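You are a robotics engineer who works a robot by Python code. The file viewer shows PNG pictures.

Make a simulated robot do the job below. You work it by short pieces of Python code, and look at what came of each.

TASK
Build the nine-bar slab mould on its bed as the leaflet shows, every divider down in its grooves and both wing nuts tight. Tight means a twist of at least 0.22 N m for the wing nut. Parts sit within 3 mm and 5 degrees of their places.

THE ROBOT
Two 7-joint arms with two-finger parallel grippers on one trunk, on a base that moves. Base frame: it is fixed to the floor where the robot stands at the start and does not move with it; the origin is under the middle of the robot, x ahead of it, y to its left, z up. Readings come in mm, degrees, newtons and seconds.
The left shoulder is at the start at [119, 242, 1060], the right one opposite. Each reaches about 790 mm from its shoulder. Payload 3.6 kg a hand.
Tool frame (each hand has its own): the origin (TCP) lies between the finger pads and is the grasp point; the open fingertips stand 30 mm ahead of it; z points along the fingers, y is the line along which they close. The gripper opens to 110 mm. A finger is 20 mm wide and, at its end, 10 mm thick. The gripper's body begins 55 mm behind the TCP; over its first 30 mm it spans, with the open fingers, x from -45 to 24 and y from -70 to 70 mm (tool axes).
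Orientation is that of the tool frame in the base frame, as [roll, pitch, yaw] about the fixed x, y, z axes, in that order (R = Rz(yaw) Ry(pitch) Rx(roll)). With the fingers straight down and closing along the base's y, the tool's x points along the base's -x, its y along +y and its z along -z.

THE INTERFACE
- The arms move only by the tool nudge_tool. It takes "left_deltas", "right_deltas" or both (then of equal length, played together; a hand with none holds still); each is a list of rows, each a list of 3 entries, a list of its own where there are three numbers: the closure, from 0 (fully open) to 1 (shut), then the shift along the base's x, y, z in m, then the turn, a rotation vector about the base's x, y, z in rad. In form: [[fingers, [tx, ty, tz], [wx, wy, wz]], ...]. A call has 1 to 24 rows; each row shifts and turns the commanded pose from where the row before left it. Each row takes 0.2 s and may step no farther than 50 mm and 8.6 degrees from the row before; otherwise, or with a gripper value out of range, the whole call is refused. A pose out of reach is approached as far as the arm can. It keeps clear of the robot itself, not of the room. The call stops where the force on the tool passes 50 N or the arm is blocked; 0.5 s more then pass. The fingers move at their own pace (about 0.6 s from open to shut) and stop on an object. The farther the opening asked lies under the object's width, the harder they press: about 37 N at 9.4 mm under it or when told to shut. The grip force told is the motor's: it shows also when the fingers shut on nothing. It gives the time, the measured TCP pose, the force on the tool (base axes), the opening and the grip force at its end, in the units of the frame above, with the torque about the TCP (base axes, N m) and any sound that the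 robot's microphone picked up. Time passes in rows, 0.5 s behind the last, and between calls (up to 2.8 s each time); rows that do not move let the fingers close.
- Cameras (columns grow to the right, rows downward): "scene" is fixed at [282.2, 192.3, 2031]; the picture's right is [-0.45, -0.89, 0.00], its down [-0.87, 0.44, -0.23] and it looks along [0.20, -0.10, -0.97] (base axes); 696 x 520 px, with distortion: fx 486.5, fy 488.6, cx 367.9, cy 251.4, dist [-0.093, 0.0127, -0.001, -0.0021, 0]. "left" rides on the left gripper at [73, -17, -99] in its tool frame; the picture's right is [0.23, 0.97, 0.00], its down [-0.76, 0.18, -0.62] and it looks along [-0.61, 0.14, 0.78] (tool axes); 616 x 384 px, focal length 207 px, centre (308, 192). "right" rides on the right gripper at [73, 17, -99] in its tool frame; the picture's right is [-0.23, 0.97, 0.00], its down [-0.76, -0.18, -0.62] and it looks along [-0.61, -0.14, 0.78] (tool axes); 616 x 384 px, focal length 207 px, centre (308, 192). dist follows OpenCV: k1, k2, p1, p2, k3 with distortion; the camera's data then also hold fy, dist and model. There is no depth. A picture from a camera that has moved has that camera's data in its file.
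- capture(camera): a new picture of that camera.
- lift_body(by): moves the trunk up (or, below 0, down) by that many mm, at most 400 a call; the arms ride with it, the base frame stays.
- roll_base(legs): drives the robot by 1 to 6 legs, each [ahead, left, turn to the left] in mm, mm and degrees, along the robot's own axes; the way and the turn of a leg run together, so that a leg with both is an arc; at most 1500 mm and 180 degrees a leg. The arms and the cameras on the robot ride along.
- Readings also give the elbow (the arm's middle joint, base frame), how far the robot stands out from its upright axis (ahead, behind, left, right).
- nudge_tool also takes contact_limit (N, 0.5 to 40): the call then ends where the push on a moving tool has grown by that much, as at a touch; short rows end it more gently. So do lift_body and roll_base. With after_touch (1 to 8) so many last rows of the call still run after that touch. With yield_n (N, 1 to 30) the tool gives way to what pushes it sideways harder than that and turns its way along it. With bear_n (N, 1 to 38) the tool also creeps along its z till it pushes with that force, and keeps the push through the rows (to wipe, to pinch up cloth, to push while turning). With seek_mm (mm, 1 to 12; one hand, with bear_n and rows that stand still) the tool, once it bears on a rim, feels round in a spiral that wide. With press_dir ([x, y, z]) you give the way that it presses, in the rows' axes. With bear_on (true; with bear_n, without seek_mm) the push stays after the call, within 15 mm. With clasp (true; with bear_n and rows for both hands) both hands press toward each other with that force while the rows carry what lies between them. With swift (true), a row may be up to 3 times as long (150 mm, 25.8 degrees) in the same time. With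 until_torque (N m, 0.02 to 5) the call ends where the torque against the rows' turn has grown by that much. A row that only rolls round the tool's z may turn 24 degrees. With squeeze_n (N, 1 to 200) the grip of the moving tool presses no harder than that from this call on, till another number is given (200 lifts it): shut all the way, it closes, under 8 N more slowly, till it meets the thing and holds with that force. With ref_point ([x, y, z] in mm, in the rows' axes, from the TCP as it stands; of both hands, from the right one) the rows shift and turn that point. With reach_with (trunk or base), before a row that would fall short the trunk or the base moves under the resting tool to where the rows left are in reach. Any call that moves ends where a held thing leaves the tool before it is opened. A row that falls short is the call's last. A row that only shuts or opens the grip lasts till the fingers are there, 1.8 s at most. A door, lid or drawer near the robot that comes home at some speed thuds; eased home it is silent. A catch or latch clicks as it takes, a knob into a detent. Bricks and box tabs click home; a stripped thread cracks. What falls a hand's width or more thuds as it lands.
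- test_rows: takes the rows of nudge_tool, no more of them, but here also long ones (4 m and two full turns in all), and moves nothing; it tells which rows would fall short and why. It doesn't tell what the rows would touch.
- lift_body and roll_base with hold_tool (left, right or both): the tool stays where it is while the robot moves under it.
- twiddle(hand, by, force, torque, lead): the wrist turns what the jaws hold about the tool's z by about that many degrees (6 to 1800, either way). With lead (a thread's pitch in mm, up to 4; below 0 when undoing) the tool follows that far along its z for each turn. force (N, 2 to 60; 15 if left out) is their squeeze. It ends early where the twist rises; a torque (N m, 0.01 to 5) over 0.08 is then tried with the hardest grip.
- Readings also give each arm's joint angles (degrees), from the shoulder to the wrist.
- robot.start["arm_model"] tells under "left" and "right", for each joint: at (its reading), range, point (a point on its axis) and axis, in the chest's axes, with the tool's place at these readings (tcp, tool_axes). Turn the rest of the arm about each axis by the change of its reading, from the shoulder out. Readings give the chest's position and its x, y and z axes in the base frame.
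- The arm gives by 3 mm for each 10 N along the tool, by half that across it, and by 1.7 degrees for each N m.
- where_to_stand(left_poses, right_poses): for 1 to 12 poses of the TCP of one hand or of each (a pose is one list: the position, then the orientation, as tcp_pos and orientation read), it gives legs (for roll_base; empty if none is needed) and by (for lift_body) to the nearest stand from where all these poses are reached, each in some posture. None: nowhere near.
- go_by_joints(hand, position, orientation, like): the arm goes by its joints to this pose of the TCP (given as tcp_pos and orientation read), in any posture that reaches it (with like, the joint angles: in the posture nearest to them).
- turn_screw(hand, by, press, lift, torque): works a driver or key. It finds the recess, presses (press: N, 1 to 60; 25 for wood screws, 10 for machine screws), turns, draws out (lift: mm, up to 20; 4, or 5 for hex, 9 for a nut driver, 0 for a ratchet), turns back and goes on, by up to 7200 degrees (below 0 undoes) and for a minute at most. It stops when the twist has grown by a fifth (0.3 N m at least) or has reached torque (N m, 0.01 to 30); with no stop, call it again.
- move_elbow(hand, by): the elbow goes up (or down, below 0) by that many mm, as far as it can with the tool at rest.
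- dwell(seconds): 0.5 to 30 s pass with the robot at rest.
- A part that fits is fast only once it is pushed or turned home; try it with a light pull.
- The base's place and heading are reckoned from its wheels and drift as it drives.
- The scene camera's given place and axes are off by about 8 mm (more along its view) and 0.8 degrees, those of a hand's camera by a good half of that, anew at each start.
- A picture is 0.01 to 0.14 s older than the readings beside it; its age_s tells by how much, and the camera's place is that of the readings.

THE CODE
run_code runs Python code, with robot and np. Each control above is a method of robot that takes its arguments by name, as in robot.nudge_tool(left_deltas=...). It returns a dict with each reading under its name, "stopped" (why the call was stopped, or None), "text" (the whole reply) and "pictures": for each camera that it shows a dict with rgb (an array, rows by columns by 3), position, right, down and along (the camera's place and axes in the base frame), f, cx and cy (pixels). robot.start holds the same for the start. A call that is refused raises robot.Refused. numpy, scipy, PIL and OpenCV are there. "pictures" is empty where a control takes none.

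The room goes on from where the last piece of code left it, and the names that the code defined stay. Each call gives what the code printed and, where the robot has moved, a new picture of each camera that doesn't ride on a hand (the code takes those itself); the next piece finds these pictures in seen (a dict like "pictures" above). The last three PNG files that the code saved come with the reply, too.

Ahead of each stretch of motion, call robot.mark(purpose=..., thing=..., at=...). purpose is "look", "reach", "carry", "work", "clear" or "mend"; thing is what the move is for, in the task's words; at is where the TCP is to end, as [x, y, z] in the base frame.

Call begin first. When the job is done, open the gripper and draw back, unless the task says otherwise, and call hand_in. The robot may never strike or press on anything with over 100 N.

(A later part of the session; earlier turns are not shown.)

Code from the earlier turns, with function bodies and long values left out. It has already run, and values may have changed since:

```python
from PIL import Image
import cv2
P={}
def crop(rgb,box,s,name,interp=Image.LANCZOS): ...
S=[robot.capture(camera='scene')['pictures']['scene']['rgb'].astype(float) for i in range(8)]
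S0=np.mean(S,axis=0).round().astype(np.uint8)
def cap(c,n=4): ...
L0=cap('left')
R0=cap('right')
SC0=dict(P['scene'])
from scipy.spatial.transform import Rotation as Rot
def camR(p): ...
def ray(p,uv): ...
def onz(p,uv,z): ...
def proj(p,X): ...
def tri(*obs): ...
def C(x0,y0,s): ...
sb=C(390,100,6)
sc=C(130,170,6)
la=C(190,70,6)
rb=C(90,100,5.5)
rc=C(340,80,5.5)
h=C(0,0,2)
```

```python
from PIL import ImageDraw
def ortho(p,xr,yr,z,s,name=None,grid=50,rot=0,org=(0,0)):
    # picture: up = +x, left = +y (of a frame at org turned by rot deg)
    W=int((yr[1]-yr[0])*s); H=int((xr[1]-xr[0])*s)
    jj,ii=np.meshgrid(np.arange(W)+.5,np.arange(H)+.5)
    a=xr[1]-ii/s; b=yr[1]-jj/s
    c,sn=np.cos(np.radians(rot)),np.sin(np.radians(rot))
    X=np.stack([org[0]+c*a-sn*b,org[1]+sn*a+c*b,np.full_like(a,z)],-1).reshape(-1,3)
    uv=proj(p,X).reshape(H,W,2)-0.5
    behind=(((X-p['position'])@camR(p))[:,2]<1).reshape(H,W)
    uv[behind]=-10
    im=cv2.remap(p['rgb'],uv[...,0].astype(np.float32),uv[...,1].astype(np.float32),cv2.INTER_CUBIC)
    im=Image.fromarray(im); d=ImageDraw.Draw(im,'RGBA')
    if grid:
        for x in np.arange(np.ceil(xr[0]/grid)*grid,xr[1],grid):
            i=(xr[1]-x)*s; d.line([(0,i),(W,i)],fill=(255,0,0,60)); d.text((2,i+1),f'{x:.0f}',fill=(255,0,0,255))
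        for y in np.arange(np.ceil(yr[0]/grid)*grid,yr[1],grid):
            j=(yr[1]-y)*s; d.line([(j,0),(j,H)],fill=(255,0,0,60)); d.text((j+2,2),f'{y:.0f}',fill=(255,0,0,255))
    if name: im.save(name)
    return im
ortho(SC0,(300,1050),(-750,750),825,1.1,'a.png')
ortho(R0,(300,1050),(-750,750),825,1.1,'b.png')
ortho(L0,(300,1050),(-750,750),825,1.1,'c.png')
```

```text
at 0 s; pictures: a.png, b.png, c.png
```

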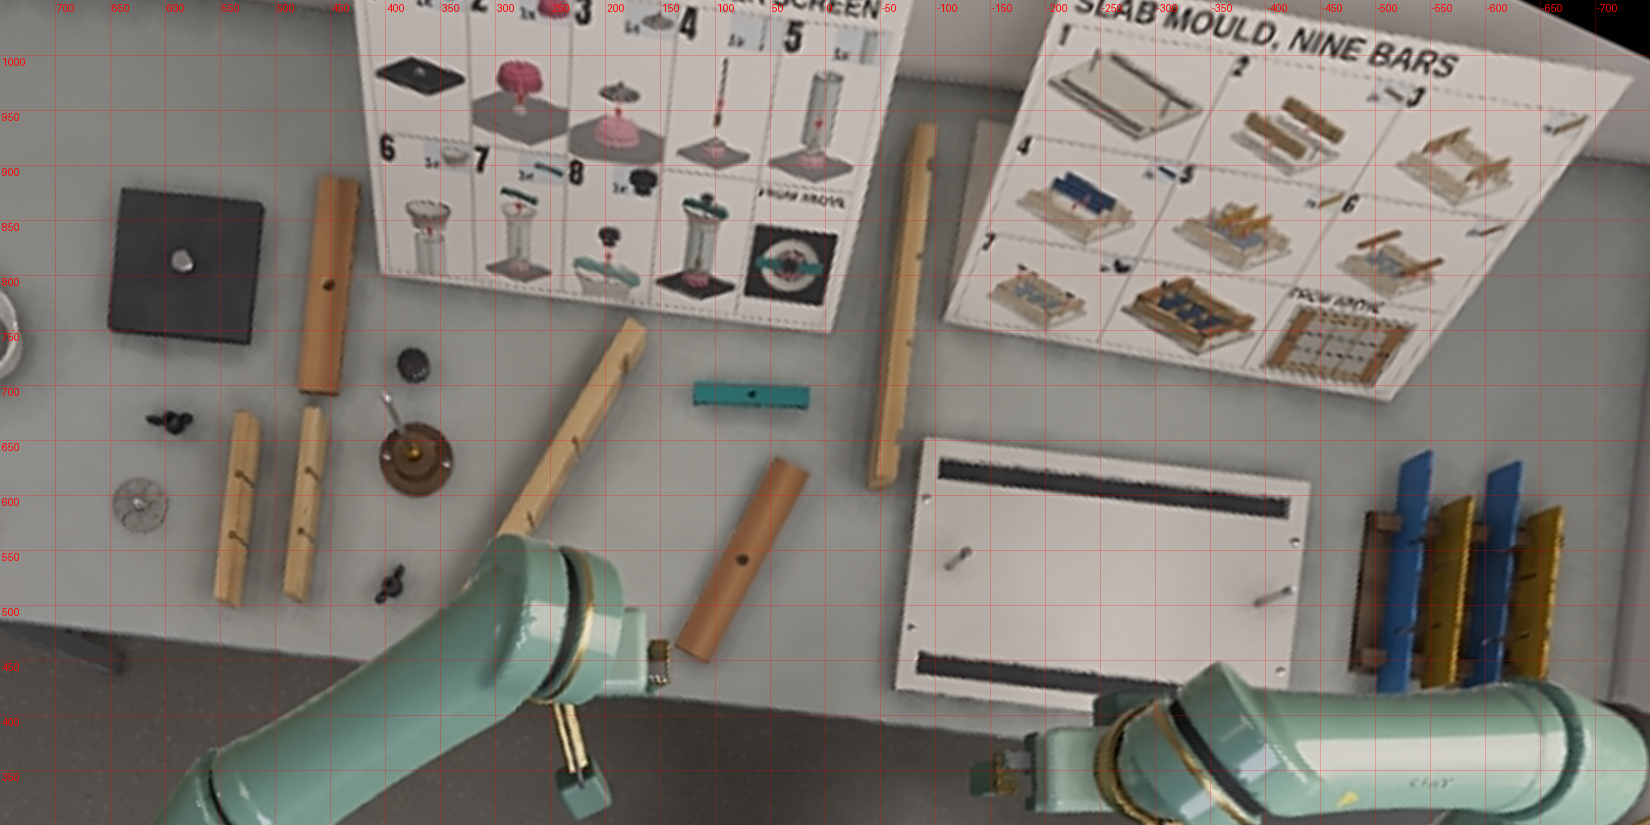

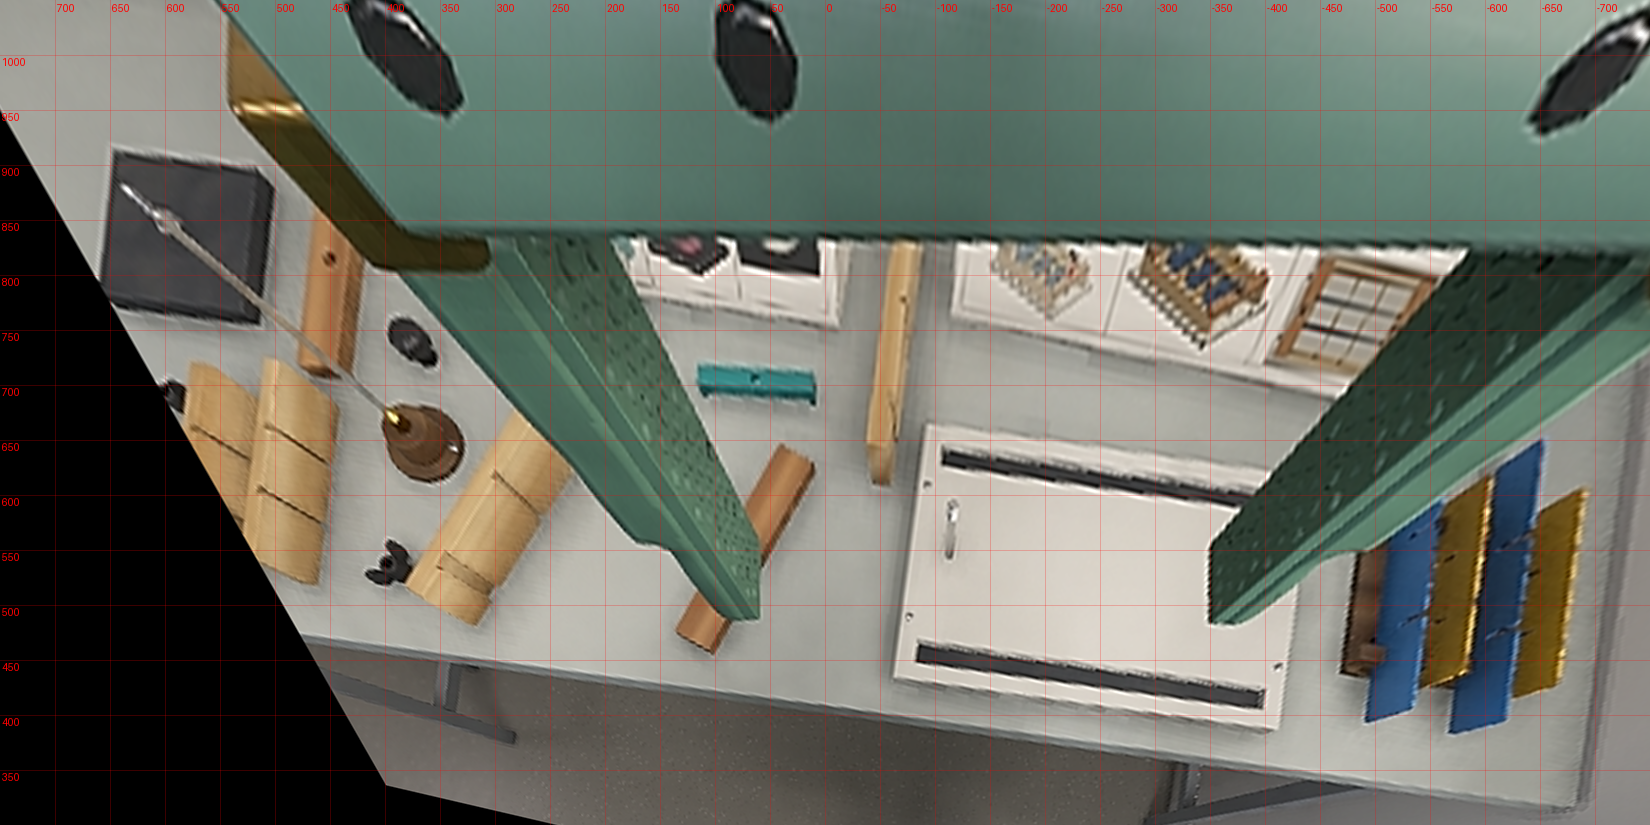

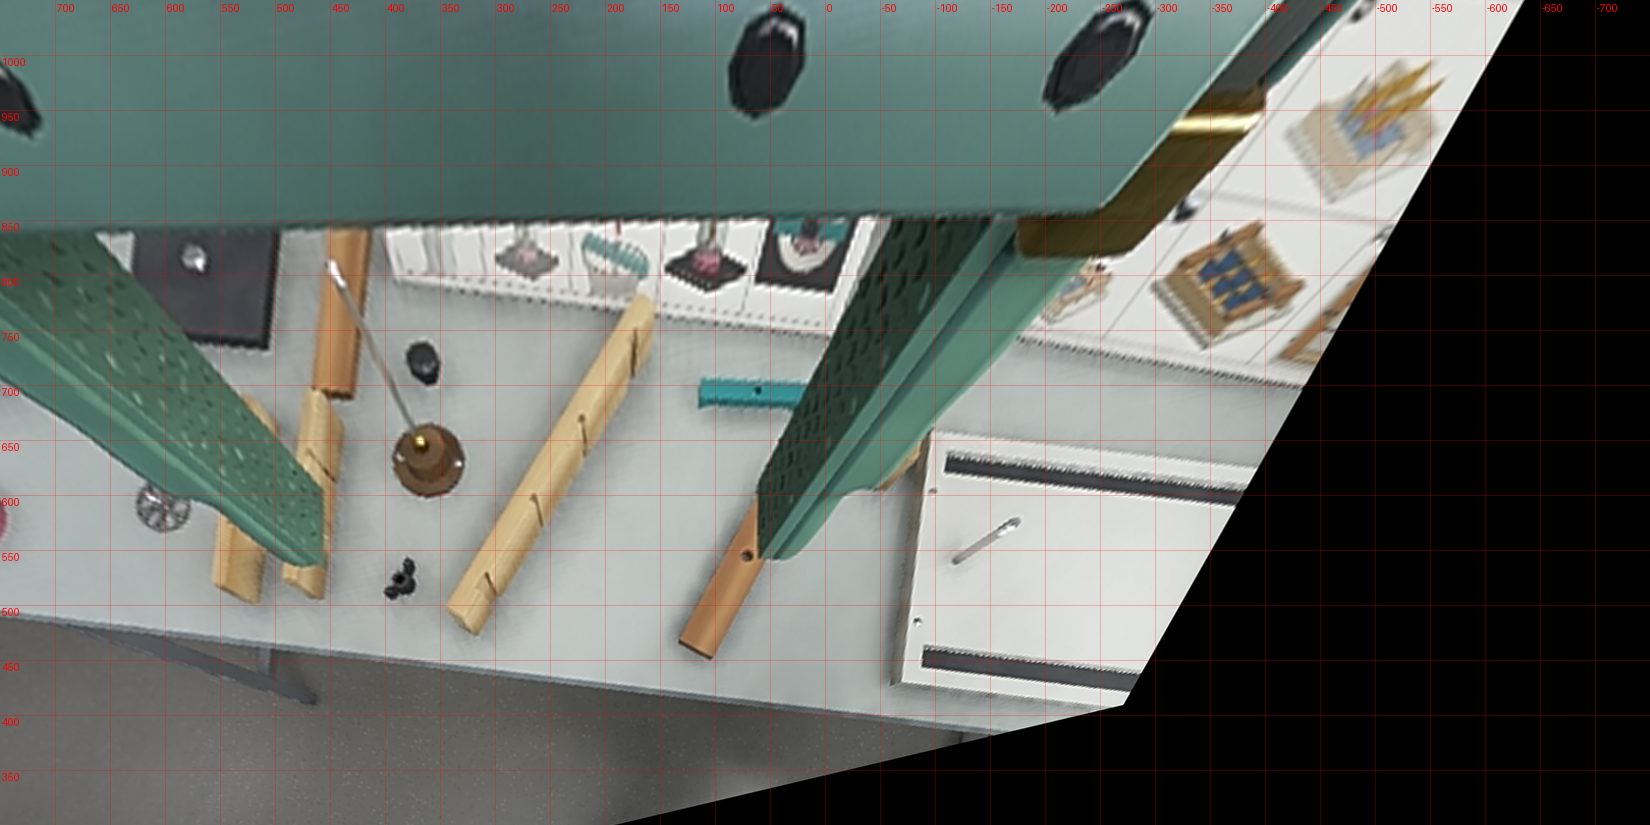

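```python
def D(x,y,z,psi): return [x,y,z,180,0,psi]
def ws(**k):
    try:
        r=robot.where_to_stand(**k); print(r['text'])
    except Exception as e: print('ERR',e)
ws(right_poses=[D(740,-65,880,173.5),D(605,-260,880,83.5)])
ws(left_poses=[D(615,250,880,-30),D(430,-240,880,83.5)])
ws(left_poses=[D(790,450,860,-7),D(665,590,860,0),D(503,-385,900,-7),D(430,-240,880,83.5)])
ws(left_poses=[D(790,450,860,-7),D(665,590,860,0),D(503,-385,900,-7),D(430,-240,880,83.5)],right_poses=[D(740,-65,880,173.5),D(605,-260,880,83.5),D(490,-630,880,-7)])
ws(right_poses=[D(900,-300,880,0)])
ws(right_poses=[D(830,-300,880,0)])
ws(left_poses=[D(900,200,880,0)])
ortho(SC0,(-400,600),(-750,750),150,1.0,'a.png')
ortho(SC0,(-400,600),(-750,750),1065,1.0,'b.png')
ortho(R0,(-100,900),(-900,900),0,0.9,'c.png')
```

```text
legs: [[150.0, 75.0, 0.0]]
by: 0.0
legs: [[75.0, -75.0, 0.0]]
by: 0.0
legs: [[225.0, 75.0, 0.0], [0.0, 0.0, -60.0]]
by: 0.0
legs: None
by: None
legs: [[225.0, 0.0, 0.0], [0.0, 0.0, 30.0]]
by: 0.0
legs: [[225.0, 75.0, 0.0], [0.0, 0.0, 15.0]]
by: 0.0
legs: [[225.0, 75.0, 0.0], [0.0, 0.0, -30.0]]
by: 0.0
at 0 s; pictures: scene, a.png, b.png, c.png
```

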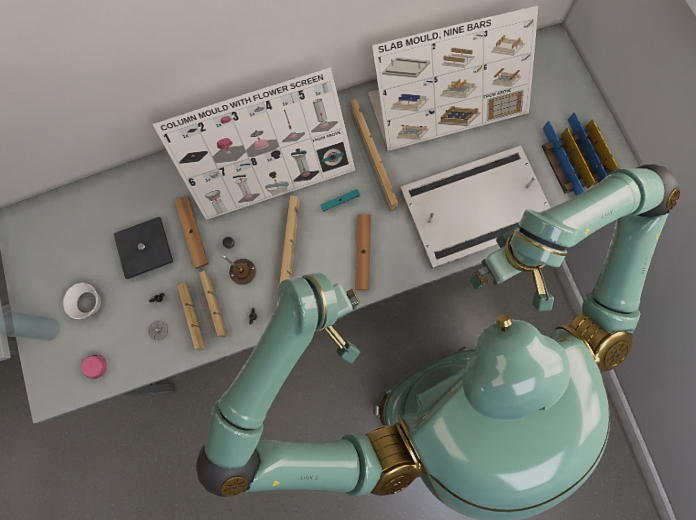

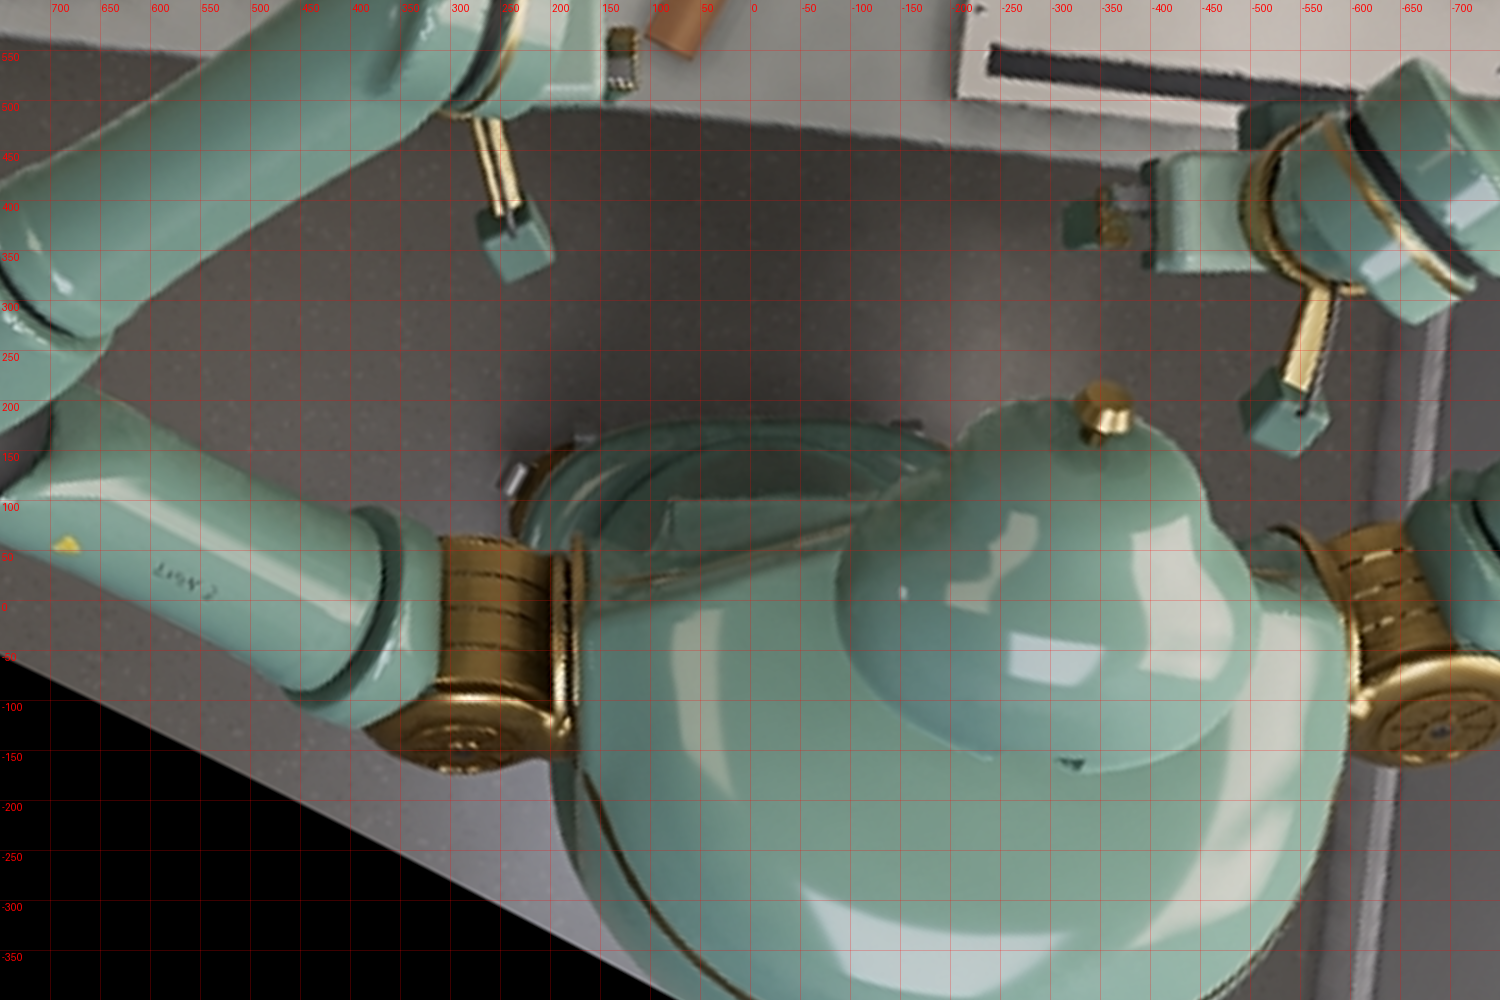

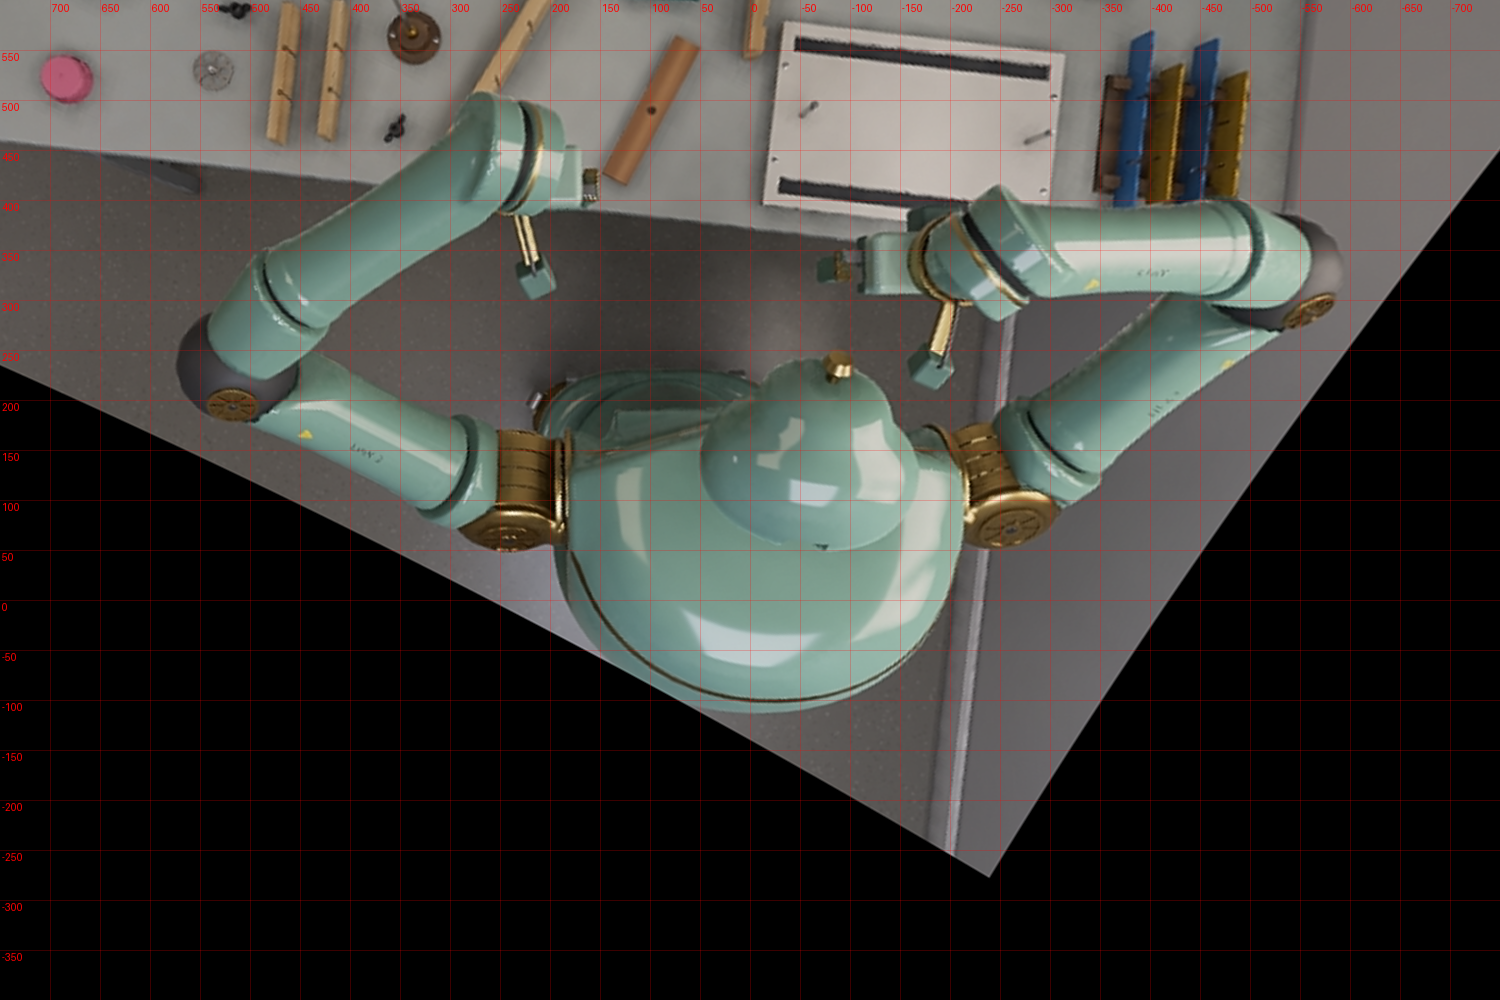

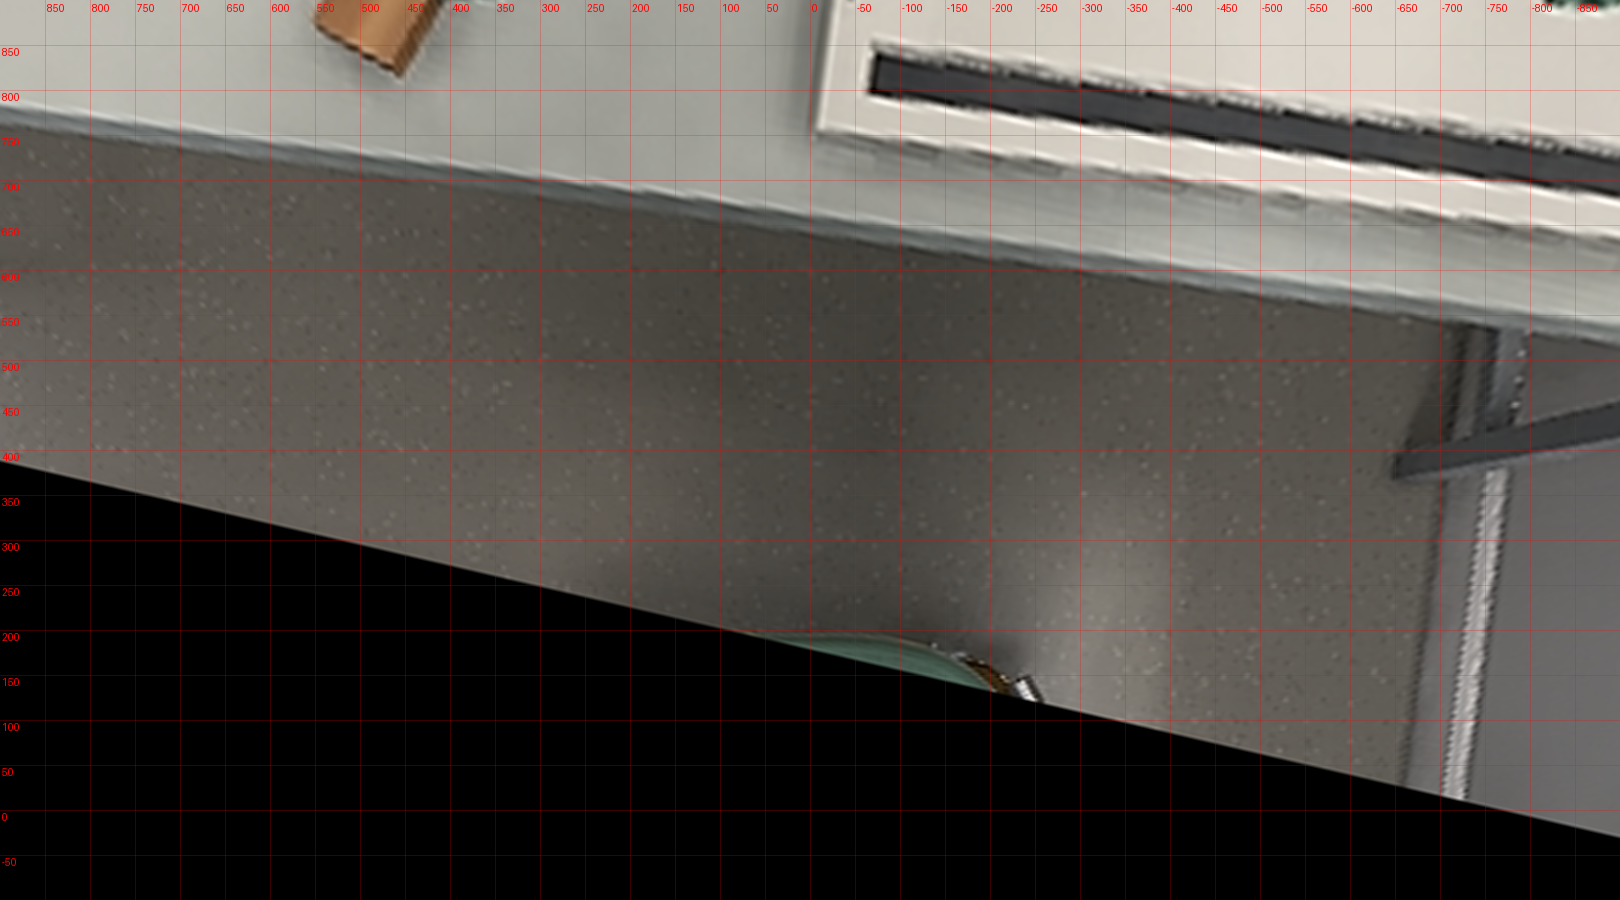

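```python
AM=robot.start['arm_model']
from scipy.optimize import least_squares
def rv(v): return Rot.from_rotvec(v).as_matrix()
def Rz(d): return rv([0,0,np.radians(d)])
def rpy(o): return Rot.from_euler('xyz',o,degrees=True).as_matrix()
def rod(a,t):
    K=np.array([[0,-a[2],a[1]],[a[2],0,-a[0]],[-a[1],a[0],0]]); return np.eye(3)+np.sin(t)*K+(1-np.cos(t))*K@K
AX={s:np.array([np.array(a)/np.linalg.norm(a) for a in AM[s]['axis']]) for s in ('left','right')}
PT={s:np.array(AM[s]['point']) for s in AX}; Q0={s:np.array(AM[s]['at']) for s in AX}; RG={s:np.array(AM[s]['range']) for s in AX}
CH0=(np.array(robot.start['chest position']),np.array(robot.start['chest axes']).T)
def fk(s,q,ch):
    R=np.eye(3);t=np.zeros(3);pts=[];axs=[]
    for i in range(7):
        pts.append(R@PT[s][i]+t); axs.append(R@AX[s][i])
        Ri=rod(AX[s][i],np.radians(q[i]-Q0[s][i])); ti=PT[s][i]-Ri@PT[s][i]
        t=R@ti+t; R=R@Ri
    p=R@np.array(AM[s]['tcp'])+t; T=R@np.array(AM[s]['tool_axes']).T
    c,Rc=ch
    return Rc@p+c,Rc@T,np.array(pts)@Rc.T+c,np.array(axs)@Rc.T
def ik(s,p,R,ch,q0,it=60,lim=True):
    q=np.array(q0,float)
    for k in range(it):
        pp,RR,pts,axs=fk(s,q,ch)
        e=np.r_[(p-pp)/300,Rot.from_matrix(R@RR.T).as_rotvec()]
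        if np.abs(e).max()<3e-4: break
        J=np.vstack([np.cross(axs,pp-pts).T/300,axs.T])
        w=np.ones(7)
        for rep in range(3):
            Jw=J*w; dq=w*(Jw.T@np.linalg.solve(Jw@Jw.T+1e-3*np.eye(6),e))
            qn=q+np.degrees(dq)*min(1,0.4/np.abs(dq).max())
            bad=((qn<RG[s][:,0]-.5)|(qn>RG[s][:,1]+.5))&(w>0)&((q<=RG[s][:,0]+.6)|(q>=RG[s][:,1]-.6))
            if not bad.any(): break
            w[bad]=0
        q=np.clip(qn,RG[s][:,0]-.5,RG[s][:,1]+.5)
    return q,np.abs(e).max()
for s in AX:
    p,T,pts,axs=fk(s,Q0[s],CH0); print(s,p,pts[3],pts[5])
def chest(x,y,hd):
    return (Rz(hd)@CH0[0]+[x,y,0],Rz(hd)@CH0[1])
def Rdown(psi): return rpy([180,0,psi])
rng=np.random.default_rng(0)
def feas(s,p,psi,ch,n=6):
    out=[]
    for i in range(n):
        q0=Q0[s].copy(); q0[0]=rng.uniform(70,160); q0[1]=rng.uniform(10,90); q0[2]=rng.uniform(-120,-20); q0[3]=rng.uniform(40,120); q0[5]=120; q0[6]=rng.uniform(-120,120)
        q,e=ik(s,np.array(p,float),Rdown(psi),ch,q0)
        if e<1e-3 and q[5]>0: out.append((q,fk(s,q,ch)[2][3]))
    return out
ch=chest(170,0,-32)
print(fk('left',Q0['left'],ch)[2][1],fk('right',Q0['right'],ch)[2][1])
for nm,s,p,psi in [('A','left',(730,-62,875),173),('A','right',(720,-62,875),173),('B','left',(615,250,875),150),('B','left',(615,250,875),-30),('bar1','left',(538,75,855),-28),('bar1','left',(538,75,855),152),('bar1','right',(538,75,855),152),('bar2','left',(770,450,855),173),('nut2','left',(665,590,855),90),('rstud','left',(503,-385,920),-7),('rack','right',(490,-630,880),-7),('rack','right',(490,-630,880),173)]:
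    o=feas(s,p,psi,ch); print(nm,s,psi,len(o))
    for q,e in o[:3]: print('   ',q,e)
```

```text
left [ 402.1  227.6 1171.8] [ 255.8  450.8 1248.9] [ 402.1  228.  1361.9]
right [ 330.4 -110.6 1178.1] [ 321.6 -377.9 1257.3] [ 330.5 -110.6 1368.1]
[ 399.1  141.4 1060.1] [ 142.9 -268.7 1060.1]
A left 173 2
    [ 106.3   53.   -89.3  111.  -125.4  110.5 -132.8] [ 700.8  226.  1061.2]
    [ 110.3   52.9  -94.4  111.  -121.9  106.8 -131. ] [ 700.5  225.9 1073.5]
A right 173 0
B left 150 1
    [  85.   126.9  -77.   144.1 -113.5   92.6  172.5] [ 412.   447.4 1125.4]
B left -30 6
    [ 129.7  126.7 -101.9  144.1 -141.7  133.6  -28.9] [415.9 446.  989.2]
    [ -51.8   53.5   78.9  144.1 -140.3  131.9  -27.6] [415.4 447.2 993.8]
    [  74.5  128.7  -71.6  144.1 -108.2   83.5   -4.6] [ 415.9  438.2 1158.7]
bar1 left -28 0
code7:31: RuntimeWarning: divide by zero encountered in scalar divide
  qn=q+np.degrees(dq)*min(1,0.4/np.abs(dq).max())
bar1 left 152 0
bar1 right 152 0
bar2 left 173 3
    [  98.3  112.2  -89.    84.8 -117.9  101.3  146.1] [ 481.9  443.2 1072.9]
    [ 151.6  116.6 -112.2   84.8 -163.   136.8  122.2] [491.4 426.8 969.9]
    [  74.6  113.2  -77.9   84.8 -102.1   88.6  149.9] [ 489.6  436.  1115.8]
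nut2 left 90 5
    [ 83.6 124.7 -93.6  71.3 -95.8  87.5  39.7] [ 422.9  448.5 1116.9]
    [ 120.7  125.8  -92.2   71.3 -141.4  118.7   26.8] [ 412.   451.6 1018.9]
    [ -43.8   53.9   88.7   71.3 -164.5  134.    14.3] [424.6 442.9 978.9]
rstud left -7 6
    [ 125.8  -17.4 -106.2   64.5  -91.6   95.    72.9] [ 569.  -106.  1150.2]
    [ 126.3  -17.5 -106.8   64.5  -90.7   94.4   72.9] [ 568. -106. 1152.]
    [ 113.3  -15.7  -89.3   64.5 -119.7  112.1   68.7] [ 585.4 -107.8 1097.3]
rack right -7 6
    [ 126.6   48.2 -121.7   78.8 -100.7   92.3  -27.6] [ 212.7 -567.2 1125. ]
    [  99.8   51.3  -78.2   78.8 -135.1  118.3  -38.2] [ 207.1 -574.9 1042.3]
    [ 101.2   51.5  -80.5   78.8 -133.2  116.8  -37.3] [ 206.6 -575.2 1046.6]
rack right 173 3
    [ 105.3   51.7  -86.9   78.7 -127.9  112.8  145. ] [ 205.9 -575.6 1058.7]
    [  92.5   49.8  -66.2   78.7 -146.1  126.4  136.3] [ 211.  -571.9 1019.4]
    [ 100.    51.3  -78.4   78.7 -134.9  118.1  141.9] [ 207.2 -574.9 1042.8]
at 0 s; pictures: none, as the robot has not moved
```

```python
import warnings; warnings.filterwarnings('ignore')
def marg(s,q): 
    m=np.minimum(q-RG[s][:,0],RG[s][:,1]-q); return m
def best(s,p,psi,ch,n=5):
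    o=[(min(marg(s,q)[:6]),q,e) for q,e in feas(s,p,psi,ch,n) if e[2]>1040 and q[0]>30]
    return max(o,key=lambda t:t[0]) if o else None
T=[('A','right',(700,-60,875),173),('A','left',(720,-62,875),173),('B','left',(615,250,875),-30),('near','left',(432,-240,885),83),('near','left',(432,-240,885),-97),('bar1','left',(538,75,855),-28),('bar1','right',(525,82,855),152),('bar2','left',(770,450,855),173),('nut2','left',(665,590,855),90),('rstud','left',(503,-385,940),-7),('rend','left',(506,-360,950),-7),('rack','right',(490,-630,880),-7)]
for st in [(150,-20,-22),(165,0,-25),(175,0,-20),(175,-30,-15),(190,-20,-15)]:
    ch=chest(*st); print(st,fk('left',Q0['left'],ch)[2][1],fk('right',Q0['right'],ch)[2][1])
    for nm,s,p,psi in T:
        b=best(s,p,psi,ch); print('  ',nm,s,psi,'-' if b is None else (round(b[0]),b[1].round(),b[2].round()))
```

```text
(150, -20, -22) [ 351.1  159.  1060.1] [ 169.9 -289.3 1060.1]
   A right 173 -
   A left 173 (43, array([ 117.,   38., -104.,  100., -112.,   98., -134.]), array([ 656.,  218., 1104.]))
   B left -30 (8, array([  92.,  105.,  -77.,  136., -121.,  105.,  -10.]), array([ 420.,  464., 1080.]))
   near left 83 (16, array([ 119.,   -7.,  -97.,  106., -108.,   94., -172.]), array([ 604.,  -13., 1126.]))
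   near left -97 (17, array([ 110.,   -6.,  -90.,  106., -121.,  108.,    3.]), array([ 612.,  -13., 1080.]))
   bar1 left -28 -
   bar1 right 152 -
   bar2 left 173 (50, array([  34.,   97.,  -30.,   76., -110.,   96.,  148.]), array([ 484.,  441., 1088.]))
   nut2 left 90 (39, array([  99.,  108.,  -90.,   67., -117.,  102.,   39.]), array([ 404.,  468., 1068.]))
   rstud left -7 -
   rend left -7 (1, array([ 119.,  -22.,  -89.,   61., -115.,  113.,   60.]), array([ 551.,  -75., 1121.]))
   rack right -7 (44, array([ 116.,   67., -102.,   90., -120.,  106.,  -27.]), array([ 202., -600., 1080.]))
(165, 0, -25) [ 375.2  168.2 1060.1] [ 170.8 -270.  1060.1]
   A right 173 (0, array([ 107.,  -23.,  -91.,   50., -123.,  109., -161.]), array([ 484., -252., 1066.]))
   A left 173 (40, array([ 107.,   41.,  -91.,  104., -124.,  109., -134.]), array([ 683.,  225., 1065.]))
   B left -30 (2, array([  94.,  110.,  -79.,  142., -121.,  104.,   -6.]), array([ 434.,  475., 1082.]))
   near left 83 (16, array([ 113.,   -7.,  -92.,  105., -117.,  103., -172.]), array([ 622.,  -22., 1094.]))
   near left -97 (16, array([ 111.,   -7.,  -91.,  105., -119.,  106.,    7.]), array([ 622.,  -22., 1087.]))
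   bar1 left -28 -
   bar1 right 152 -
   bar2 left 173 (45, array([  95.,  101.,  -84.,   84., -119.,  103.,  149.]), array([ 482.,  463., 1069.]))
   nut2 left 90 (31, array([  88.,  116.,  -88.,   75., -107.,   94.,   44.]), array([ 403.,  478., 1095.]))
   rstud left -7 -
   rend left -7 (1, array([ 118.,  -22.,  -89.,   60., -116.,  114.,   62.]), array([ 561.,  -76., 1120.]))
   rack right -7 (44, array([ 115.,   64., -100.,   85., -120.,  106.,  -31.]), array([ 205., -581., 1079.]))
(175, 0, -20) [ 369.7  185.9 1060.1] [ 204.3 -268.4 1060.1]
   A right 173 (11, array([ 107.,  -12.,  -91.,   65., -124.,  109., -151.]), array([ 517., -285., 1066.]))
   A left 173 (44, array([ 116.,   32., -102.,  100., -113.,   98., -130.]), array([ 678.,  222., 1102.]))
   B left -30 (2, array([  47.,  108.,  -38.,  142., -110.,   88.,    5.]), array([ 452.,  477., 1142.]))
   near left 83 -
   near left -97 (9, array([ 115.,  -14.,  -93.,  100., -114.,  101.,    5.]), array([ 609.,  -12., 1103.]))
   bar1 left -28 -
   bar1 right 152 -
   bar2 left 173 (46, array([  30.,  101.,  -30.,   86., -105.,   91.,  156.]), array([ 488.,  472., 1109.]))
   nut2 left 90 (36, array([  96.,  111.,  -88.,   79., -116.,  100.,   46.]), array([ 392.,  498., 1077.]))
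   rstud left -7 -
   rend left -7 -
   rack right -7 (40, array([ 111.,   75.,  -94.,   92., -124.,  110.,  -32.]), array([ 204., -582., 1067.]))
(175, -30, -15) [ 352.8  172.2 1060.1] [ 227.6 -294.8 1060.1]
   A right 173 (14, array([ 112.,   -9.,  -97.,   69., -114.,  102., -143.]), array([ 540., -300., 1087.]))
   A left 173 (45, array([ 116.,   29., -102.,   99., -113.,   98., -133.]), array([ 660.,  219., 1103.]))
   B left -30 (7, array([  74.,   97.,  -59.,  137., -121.,  106.,   -7.]), array([ 433.,  475., 1078.]))
   near left 83 (7, array([ 123.,  -16.,  -97.,  103., -103.,   90., -172.]), array([ 595.,  -10., 1140.]))
   near left -97 (8, array([ 108.,  -15.,  -89.,  103., -123.,  110.,    1.]), array([ 608.,  -10., 1072.]))
   bar1 left -28 -
   bar1 right 152 -
   bar2 left 173 (38, array([ 121.,   86., -109.,   79., -121.,  104.,  148.]), array([ 481.,  458., 1063.]))
   nut2 left 90 (45, array([  95.,  102.,  -86.,   71., -117.,  102.,   42.]), array([ 397.,  482., 1069.]))
   rstud left -7 -
   rend left -7 -
   rack right -7 (37, array([ 126.,   85., -110.,  101., -123.,  109.,  -27.]), array([ 201., -607., 1070.]))
(190, -20, -15) [ 367.8  182.2 1060.1] [ 242.6 -284.8 1060.1]
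   A right 173 (18, array([ 110.,   -5.,  -94.,   76., -118.,  105., -140.]), array([ 554., -310., 1079.]))
   A left 173 (43, array([ 117.,   27., -103.,  101., -111.,   97., -130.]), array([ 675.,  221., 1108.]))
   B left -30 (3, array([  95.,   96.,  -78.,  141., -124.,  109.,   -5.]), array([ 446.,  485., 1067.]))
   near left 83 (4, array([ 120.,  -19.,  -95.,  101., -106.,   93., -172.]), array([ 603.,  -13., 1129.]))
   near left -97 (5, array([ 114.,  -18.,  -92.,  101., -114.,  101.,    5.]), array([ 610.,  -13., 1101.]))
   bar1 left -28 -
   bar1 right 152 -
   bar2 left 173 (41, array([ 100.,   89.,  -87.,   85., -123.,  106.,  150.]), array([ 482.,  474., 1058.]))
   nut2 left 90 (41, array([  87.,  106.,  -81.,   77., -112.,   98.,   46.]), array([ 395.,  493., 1084.]))
   rstud left -7 -
   rend left -7 -
   rack right -7 (39, array([ 123.,   88., -106.,  102., -125.,  111.,  -30.]), array([ 203., -596., 1065.]))
at 0 s; pictures: none, as the robot has not moved
```

```python
r=robot.capture(camera='left'); print(r['text']); print({k:v for k,v in r.items() if k not in('text','pictures')})
for s,p in (('left',L0),('right',R0)):
    R=rpy(robot.start[s+'_orientation']); t=np.array(robot.start[s+'_tcp_pos'])
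    print(s,R.T@(p['position']-t)); print(np.array2string((R.T@camR(p)).T,precision=4))
T=[('A','left',(720,-62,875),173),('near','left',(432,-240,885),-97),('B','left',(615,250,875),-30),('far','left',(605,-260,885),-97),('E1','left',(610,470,875),-7),('lend','left',(556,-135,885),-7),('E2','left',(560,530,875),173),('rend','left',(530,-365,885),-7),('rend up','left',(530,-365,960),-7),('bar2','left',(770,450,855),173),('nut2','left',(665,590,855),90),('rstud','left',(503,-385,950),-7),('rack','right',(490,-630,880),-7),('blue','right',(545,-255,900),-97),('blue','right',(545,-255,900),83),('yel','right',(525,-205,900),-7)]
for st in [(138,-22,-31)]:
    ch=chest(*st); print(st,fk('left',Q0['left'],ch)[2][1],fk('right',Q0['right'],ch)[2][1])
    for nm,s,p,psi in T:
        b=best(s,p,psi,ch,8); print('  ',nm,s,psi,'-' if b is None else (round(b[0]),b[1].round(),b[2].round()))
# leaflet tops
print(tri((SC0,(745/2,91/2)),(L0,(-1,-1))) if False else '')
for z in (1050,1100,1150): print(z,onz(SC0,(745/2,91/2),z),onz(SC0,(662/2,136/2),z),onz(SC0,(306/2,248/2),z))
print(onz(SC0,(776/2,301/2),822),onz(SC0,(710/2,341/2),822),onz(SC0,(412/2,438/2),822),onz(SC0,(737/2,185/2),822))
```

```text
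taken
{'stopped': None, 'taken': ''}
left [ 71.7 -16.4 -98.7]
[[ 0.2265  0.974   0.0011]
 [-0.7617  0.1779 -0.623 ]
 [-0.607   0.1403  0.7822]]
right [  73.6   17.5 -100.2]
[[-0.2265  0.974   0.0003]
 [-0.7612 -0.1768 -0.6239]
 [-0.6077 -0.1416  0.7815]]
(138, -22, -31) [ 364.6  123.3 1060.1] [ 115.6 -291.1 1060.1]
   A left 173 (36, array([ 113.,   54.,  -99.,  108., -119.,  104., -136.]), array([ 661.,  221., 1082.]))
   near left -97 (28, array([ 105.,    6.,  -86.,  116., -128.,  115.,    5.]), array([ 635.,  -35., 1056.]))
   B left -30 (8, array([  65.,  127.,  -66.,  136., -103.,   78.,   -9.]), array([ 402.,  412., 1176.]))
   far left -97 (41, array([ 110.,   18.,  -92.,   94., -121.,  108.,  -25.]), array([ 661.,   24., 1078.]))
   E1 left -7 (13, array([ 101.,  134.,  -89.,  102., -120.,  105.,  -42.]), array([ 323.,  433., 1080.]))
   lend left -7 (17, array([ 119.,   36., -101.,  127., -113.,   97.,   83.]), array([ 673.,  127., 1116.]))
   E2 left 173 (9, array([ 47., 138., -96.,  94., -52.,  56., 121.]), array([ 388.,  378., 1241.]))
   rend left -7 (18, array([ 109.,   -5.,  -91.,   74., -122.,  109.,   68.]), array([ 599.,  -84., 1075.]))
   rend up left -7 (17, array([ 119.,   -6.,  -89.,   71., -116.,  114.,   63.]), array([ 591.,  -83., 1127.]))
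   bar2 left 173 (43, array([  92.,  104.,  -84.,   72., -115.,  101.,  140.]), array([ 484.,  412., 1075.]))
   nut2 left 90 (32, array([ 70., 115., -90.,  57., -82.,  85.,  33.]), array([ 444.,  420., 1122.]))
   rstud left -7 (12, array([ 120.,  -11.,  -93.,   67., -111.,  110.,   66.]), array([ 569., -103., 1131.]))
   rack right -7 (47, array([ 114.,   48., -100.,   77., -117.,  104.,  -28.]), array([ 203., -591., 1085.]))
   blue right -97 (35, array([ 110.,   12.,  -89.,  100., -122.,  111.,  118.]), array([ 364., -481., 1083.]))
   blue right 83 (35, array([ 113.,   12.,  -93.,  100., -117.,  106.,  -60.]), array([ 363., -480., 1099.]))
   yel right -7 (29, array([ 111.,    6.,  -90.,  103., -120.,  109.,   38.]), array([ 381., -456., 1089.]))

1050 [ 923.6 -143.7 1050. ] [ 912.6  -30.8 1050. ] [ 969.8  388.9 1050. ]
1100 [ 890.9 -126.6 1100. ] [ 880.4  -19.4 1100. ] [ 934.7  378.8 1100. ]
1150 [ 858.2 -109.5 1150. ] [ 848.3   -8.  1150. ] [ 899.7  368.8 1150. ]
[ 760.4 -109.7  822. ] [748.7  -4.6 822. ] [804.6 403.2 822. ] [ 940.8 -142.1  822. ]
at 0 s; pictures: none, as the robot has not moved
```

```python
PICS={'L0':L0,'R0':R0,'SC0':SC0}
robot.mark(purpose='reach',thing='long wall',at=[600,-20,1170])
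r=robot.roll_base(legs=[[140.6,15.9,-31]]); print(r['text']); last=r
L1=cap('left'); R1=cap('right'); SC1=cap('scene'); PICS.update(L1=L1,R1=R1,SC1=SC1)
def show(p,name,s=2.5,box=None):
    H,W=p['rgb'].shape[:2]; return crop(p['rgb'],box or (0,0,W,H),s,name)
show(L1,'a.png'); show(R1,'b.png')
for s,p in (('left',L1),('right',R1)):
    R=rpy(r[s+'_orientation']); t=np.array(r[s+'_tcp_pos'])
    print(s,R.T@(p['position']-t)); print(np.array2string((R.T@camR(p)).T,precision=4))
```

```text
clock: 2.5
left_tcp_pos: [597.0, -28.0, 1171.2]
left_orientation: [-180.0, -0.1, 149.6]
left_force: [0.4, 0.4, -0.2]
left_torque: [-0.02, 0.02, -0.01]
left_finger_gap: 109.8
left_grasp_force: 0.0
left_joint angles: [161.7, 47.2, -101.5, 104.5, -99.3, 140.0, -172.5]
left_elbow: [582.6, 237.4, 1247.3]
right_tcp_pos: [363.8, -282.6, 1178.2]
right_orientation: [180.0, -0.1, 149.4]
right_force: [0.4, -0.1, 0.0]
right_torque: [0.0, 0.04, 0.02]
right_finger_gap: 109.9
right_grasp_force: 0.1
right_joint angles: [148.8, 30.9, -74.5, 109.1, -93.1, 138.5, -140.8]
right_elbow: [217.6, -509.9, 1258.7]
trunk travel left (down, up): [-179.0, 584.0]
robot x, y, heading: [137.5, -21.0, -30.5]
stands out: [455.0, 292.0, 521.0, 444.0]
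chest position: [222.4, -71.5, 1065.2]
chest axes: [[0.8266, -0.4898, -0.277], [0.5097, 0.8603, -0.0001], [0.2384, -0.1411, 0.9609]]
left [  72.8  -16.7 -100.1]
[[ 0.2271  0.9739  0.0036]
 [-0.7609  0.1797 -0.6235]
 [-0.6078  0.1389  0.7818]]
right [ 74.1  17.6 -99.8]
[[-0.227   0.9739 -0.0007]
 [-0.7614 -0.1779 -0.6234]
 [-0.6073 -0.141   0.7819]]
at 3 s; pictures: scene, a.png, b.png
```

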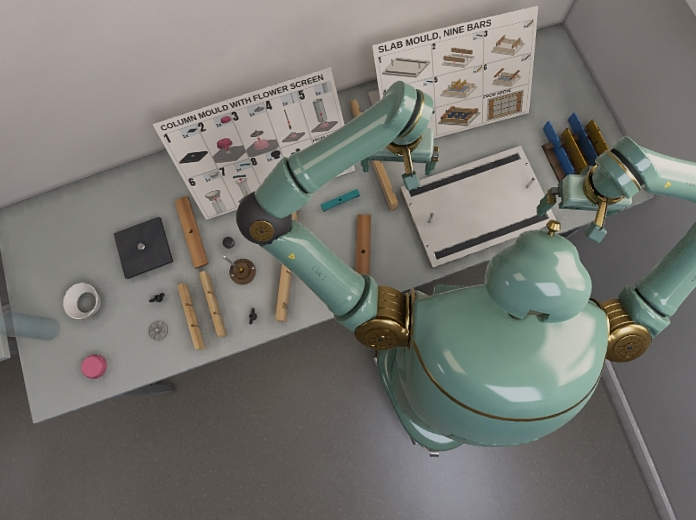

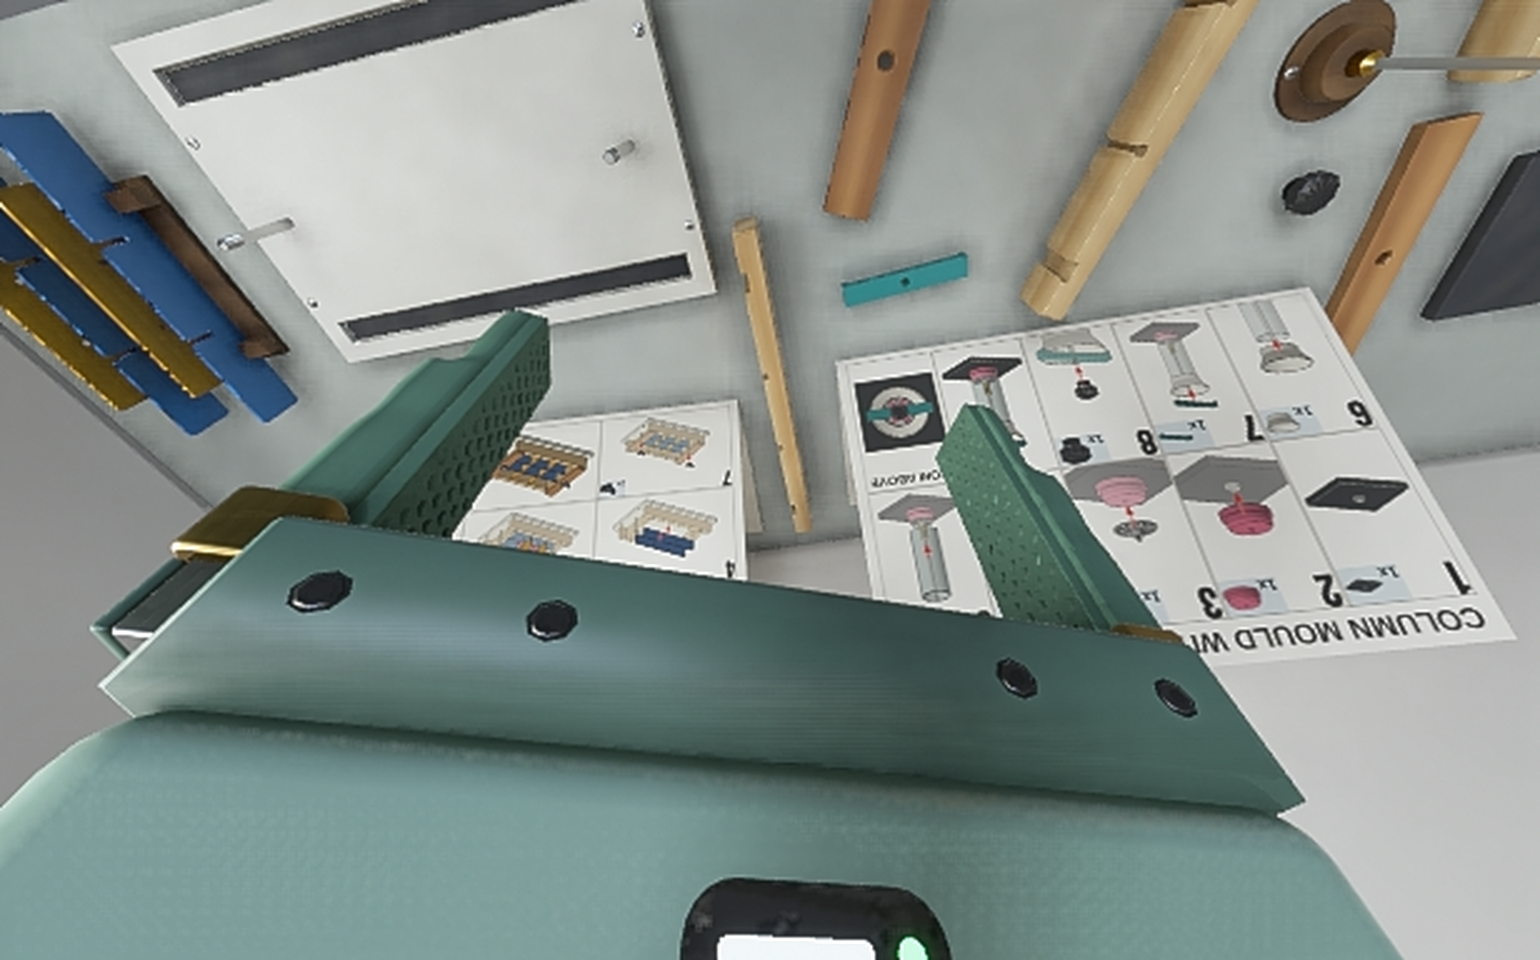

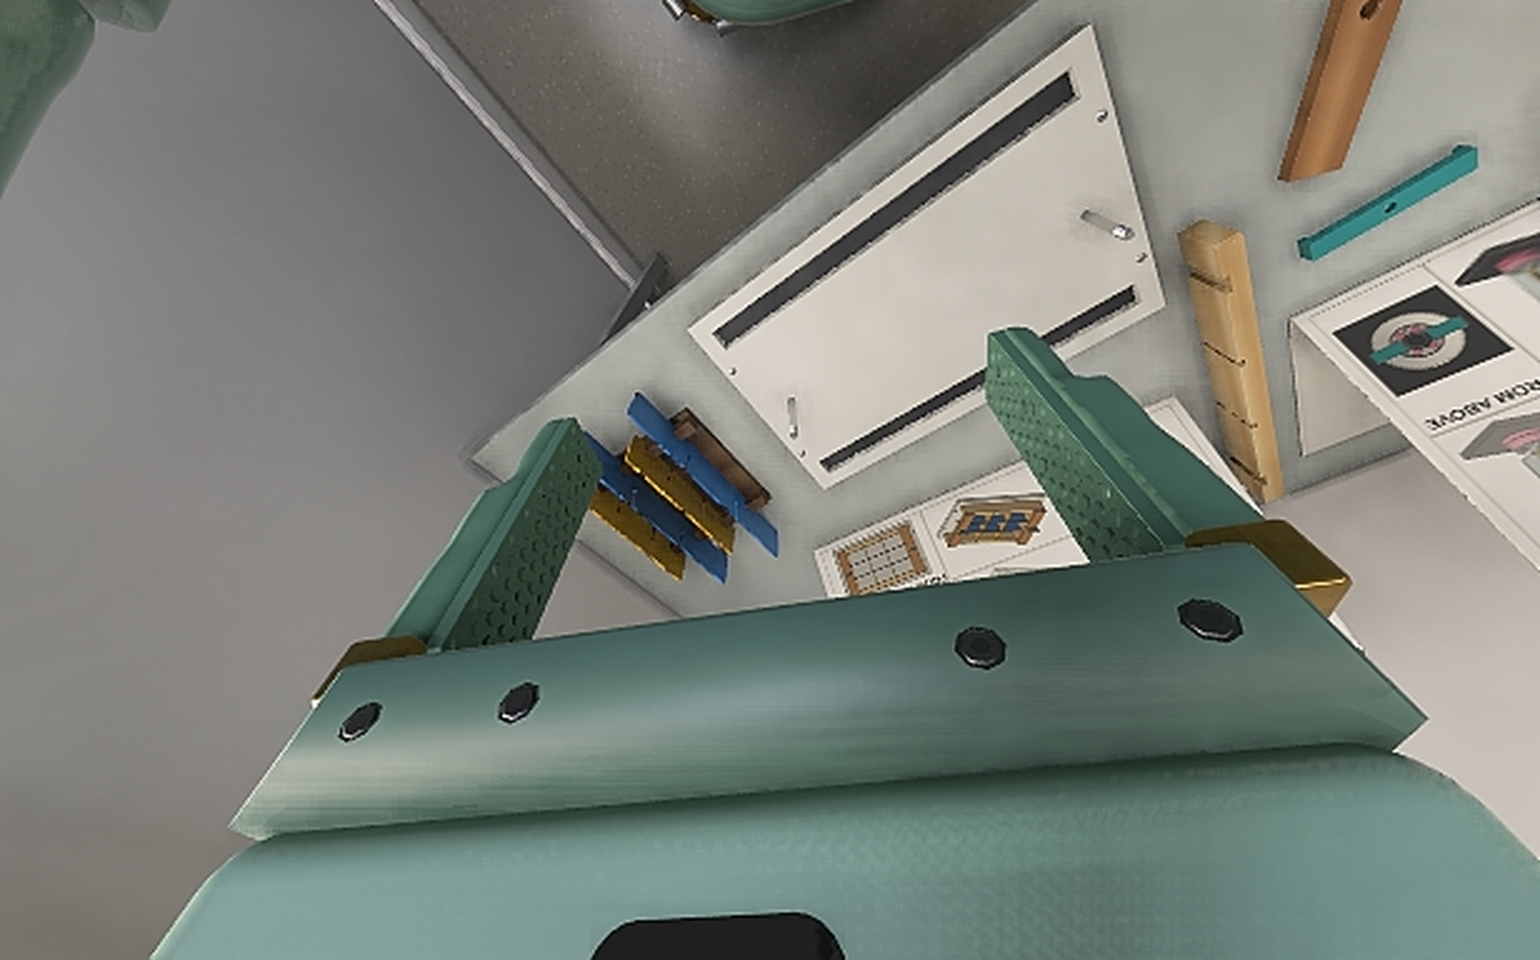

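```python
print(L1['position'],R1['position'],np.linalg.norm(L1['position']-R1['position']),np.linalg.norm(L0['position']-R0['position']))
print(np.array2string(camR(L1).T@camR(R1),precision=5)); print(np.array2string(camR(L0).T@camR(R0),precision=5))
print(camR(L1).T@(R1['position']-L1['position']),camR(L0).T@(R0['position']-L0['position']))
show(L1,'a.png',9,(30,0,200,160)); show(L1,'b.png',7,(210,0,430,220)); show(R1,'c.png',6.5,(240,0,530,240))
```

```text
[ 525.9   -5.6 1271.4] [ 309.1 -229.8 1278.1] 311.9499479083143 313.3675477773664
[[ 0.89534 -0.35083 -0.27438]
 [ 0.35061  0.9351  -0.05155]
 [ 0.27466 -0.05005  0.96024]]
[[ 0.89584 -0.35014 -0.27362]
 [ 0.34989  0.93538 -0.05141]
 [ 0.27394 -0.04968  0.96046]]
[-278.5 -106.3  -91.9] [-280.  -105.2  -93.3]
at 3 s; pictures: a.png, b.png, c.png
```

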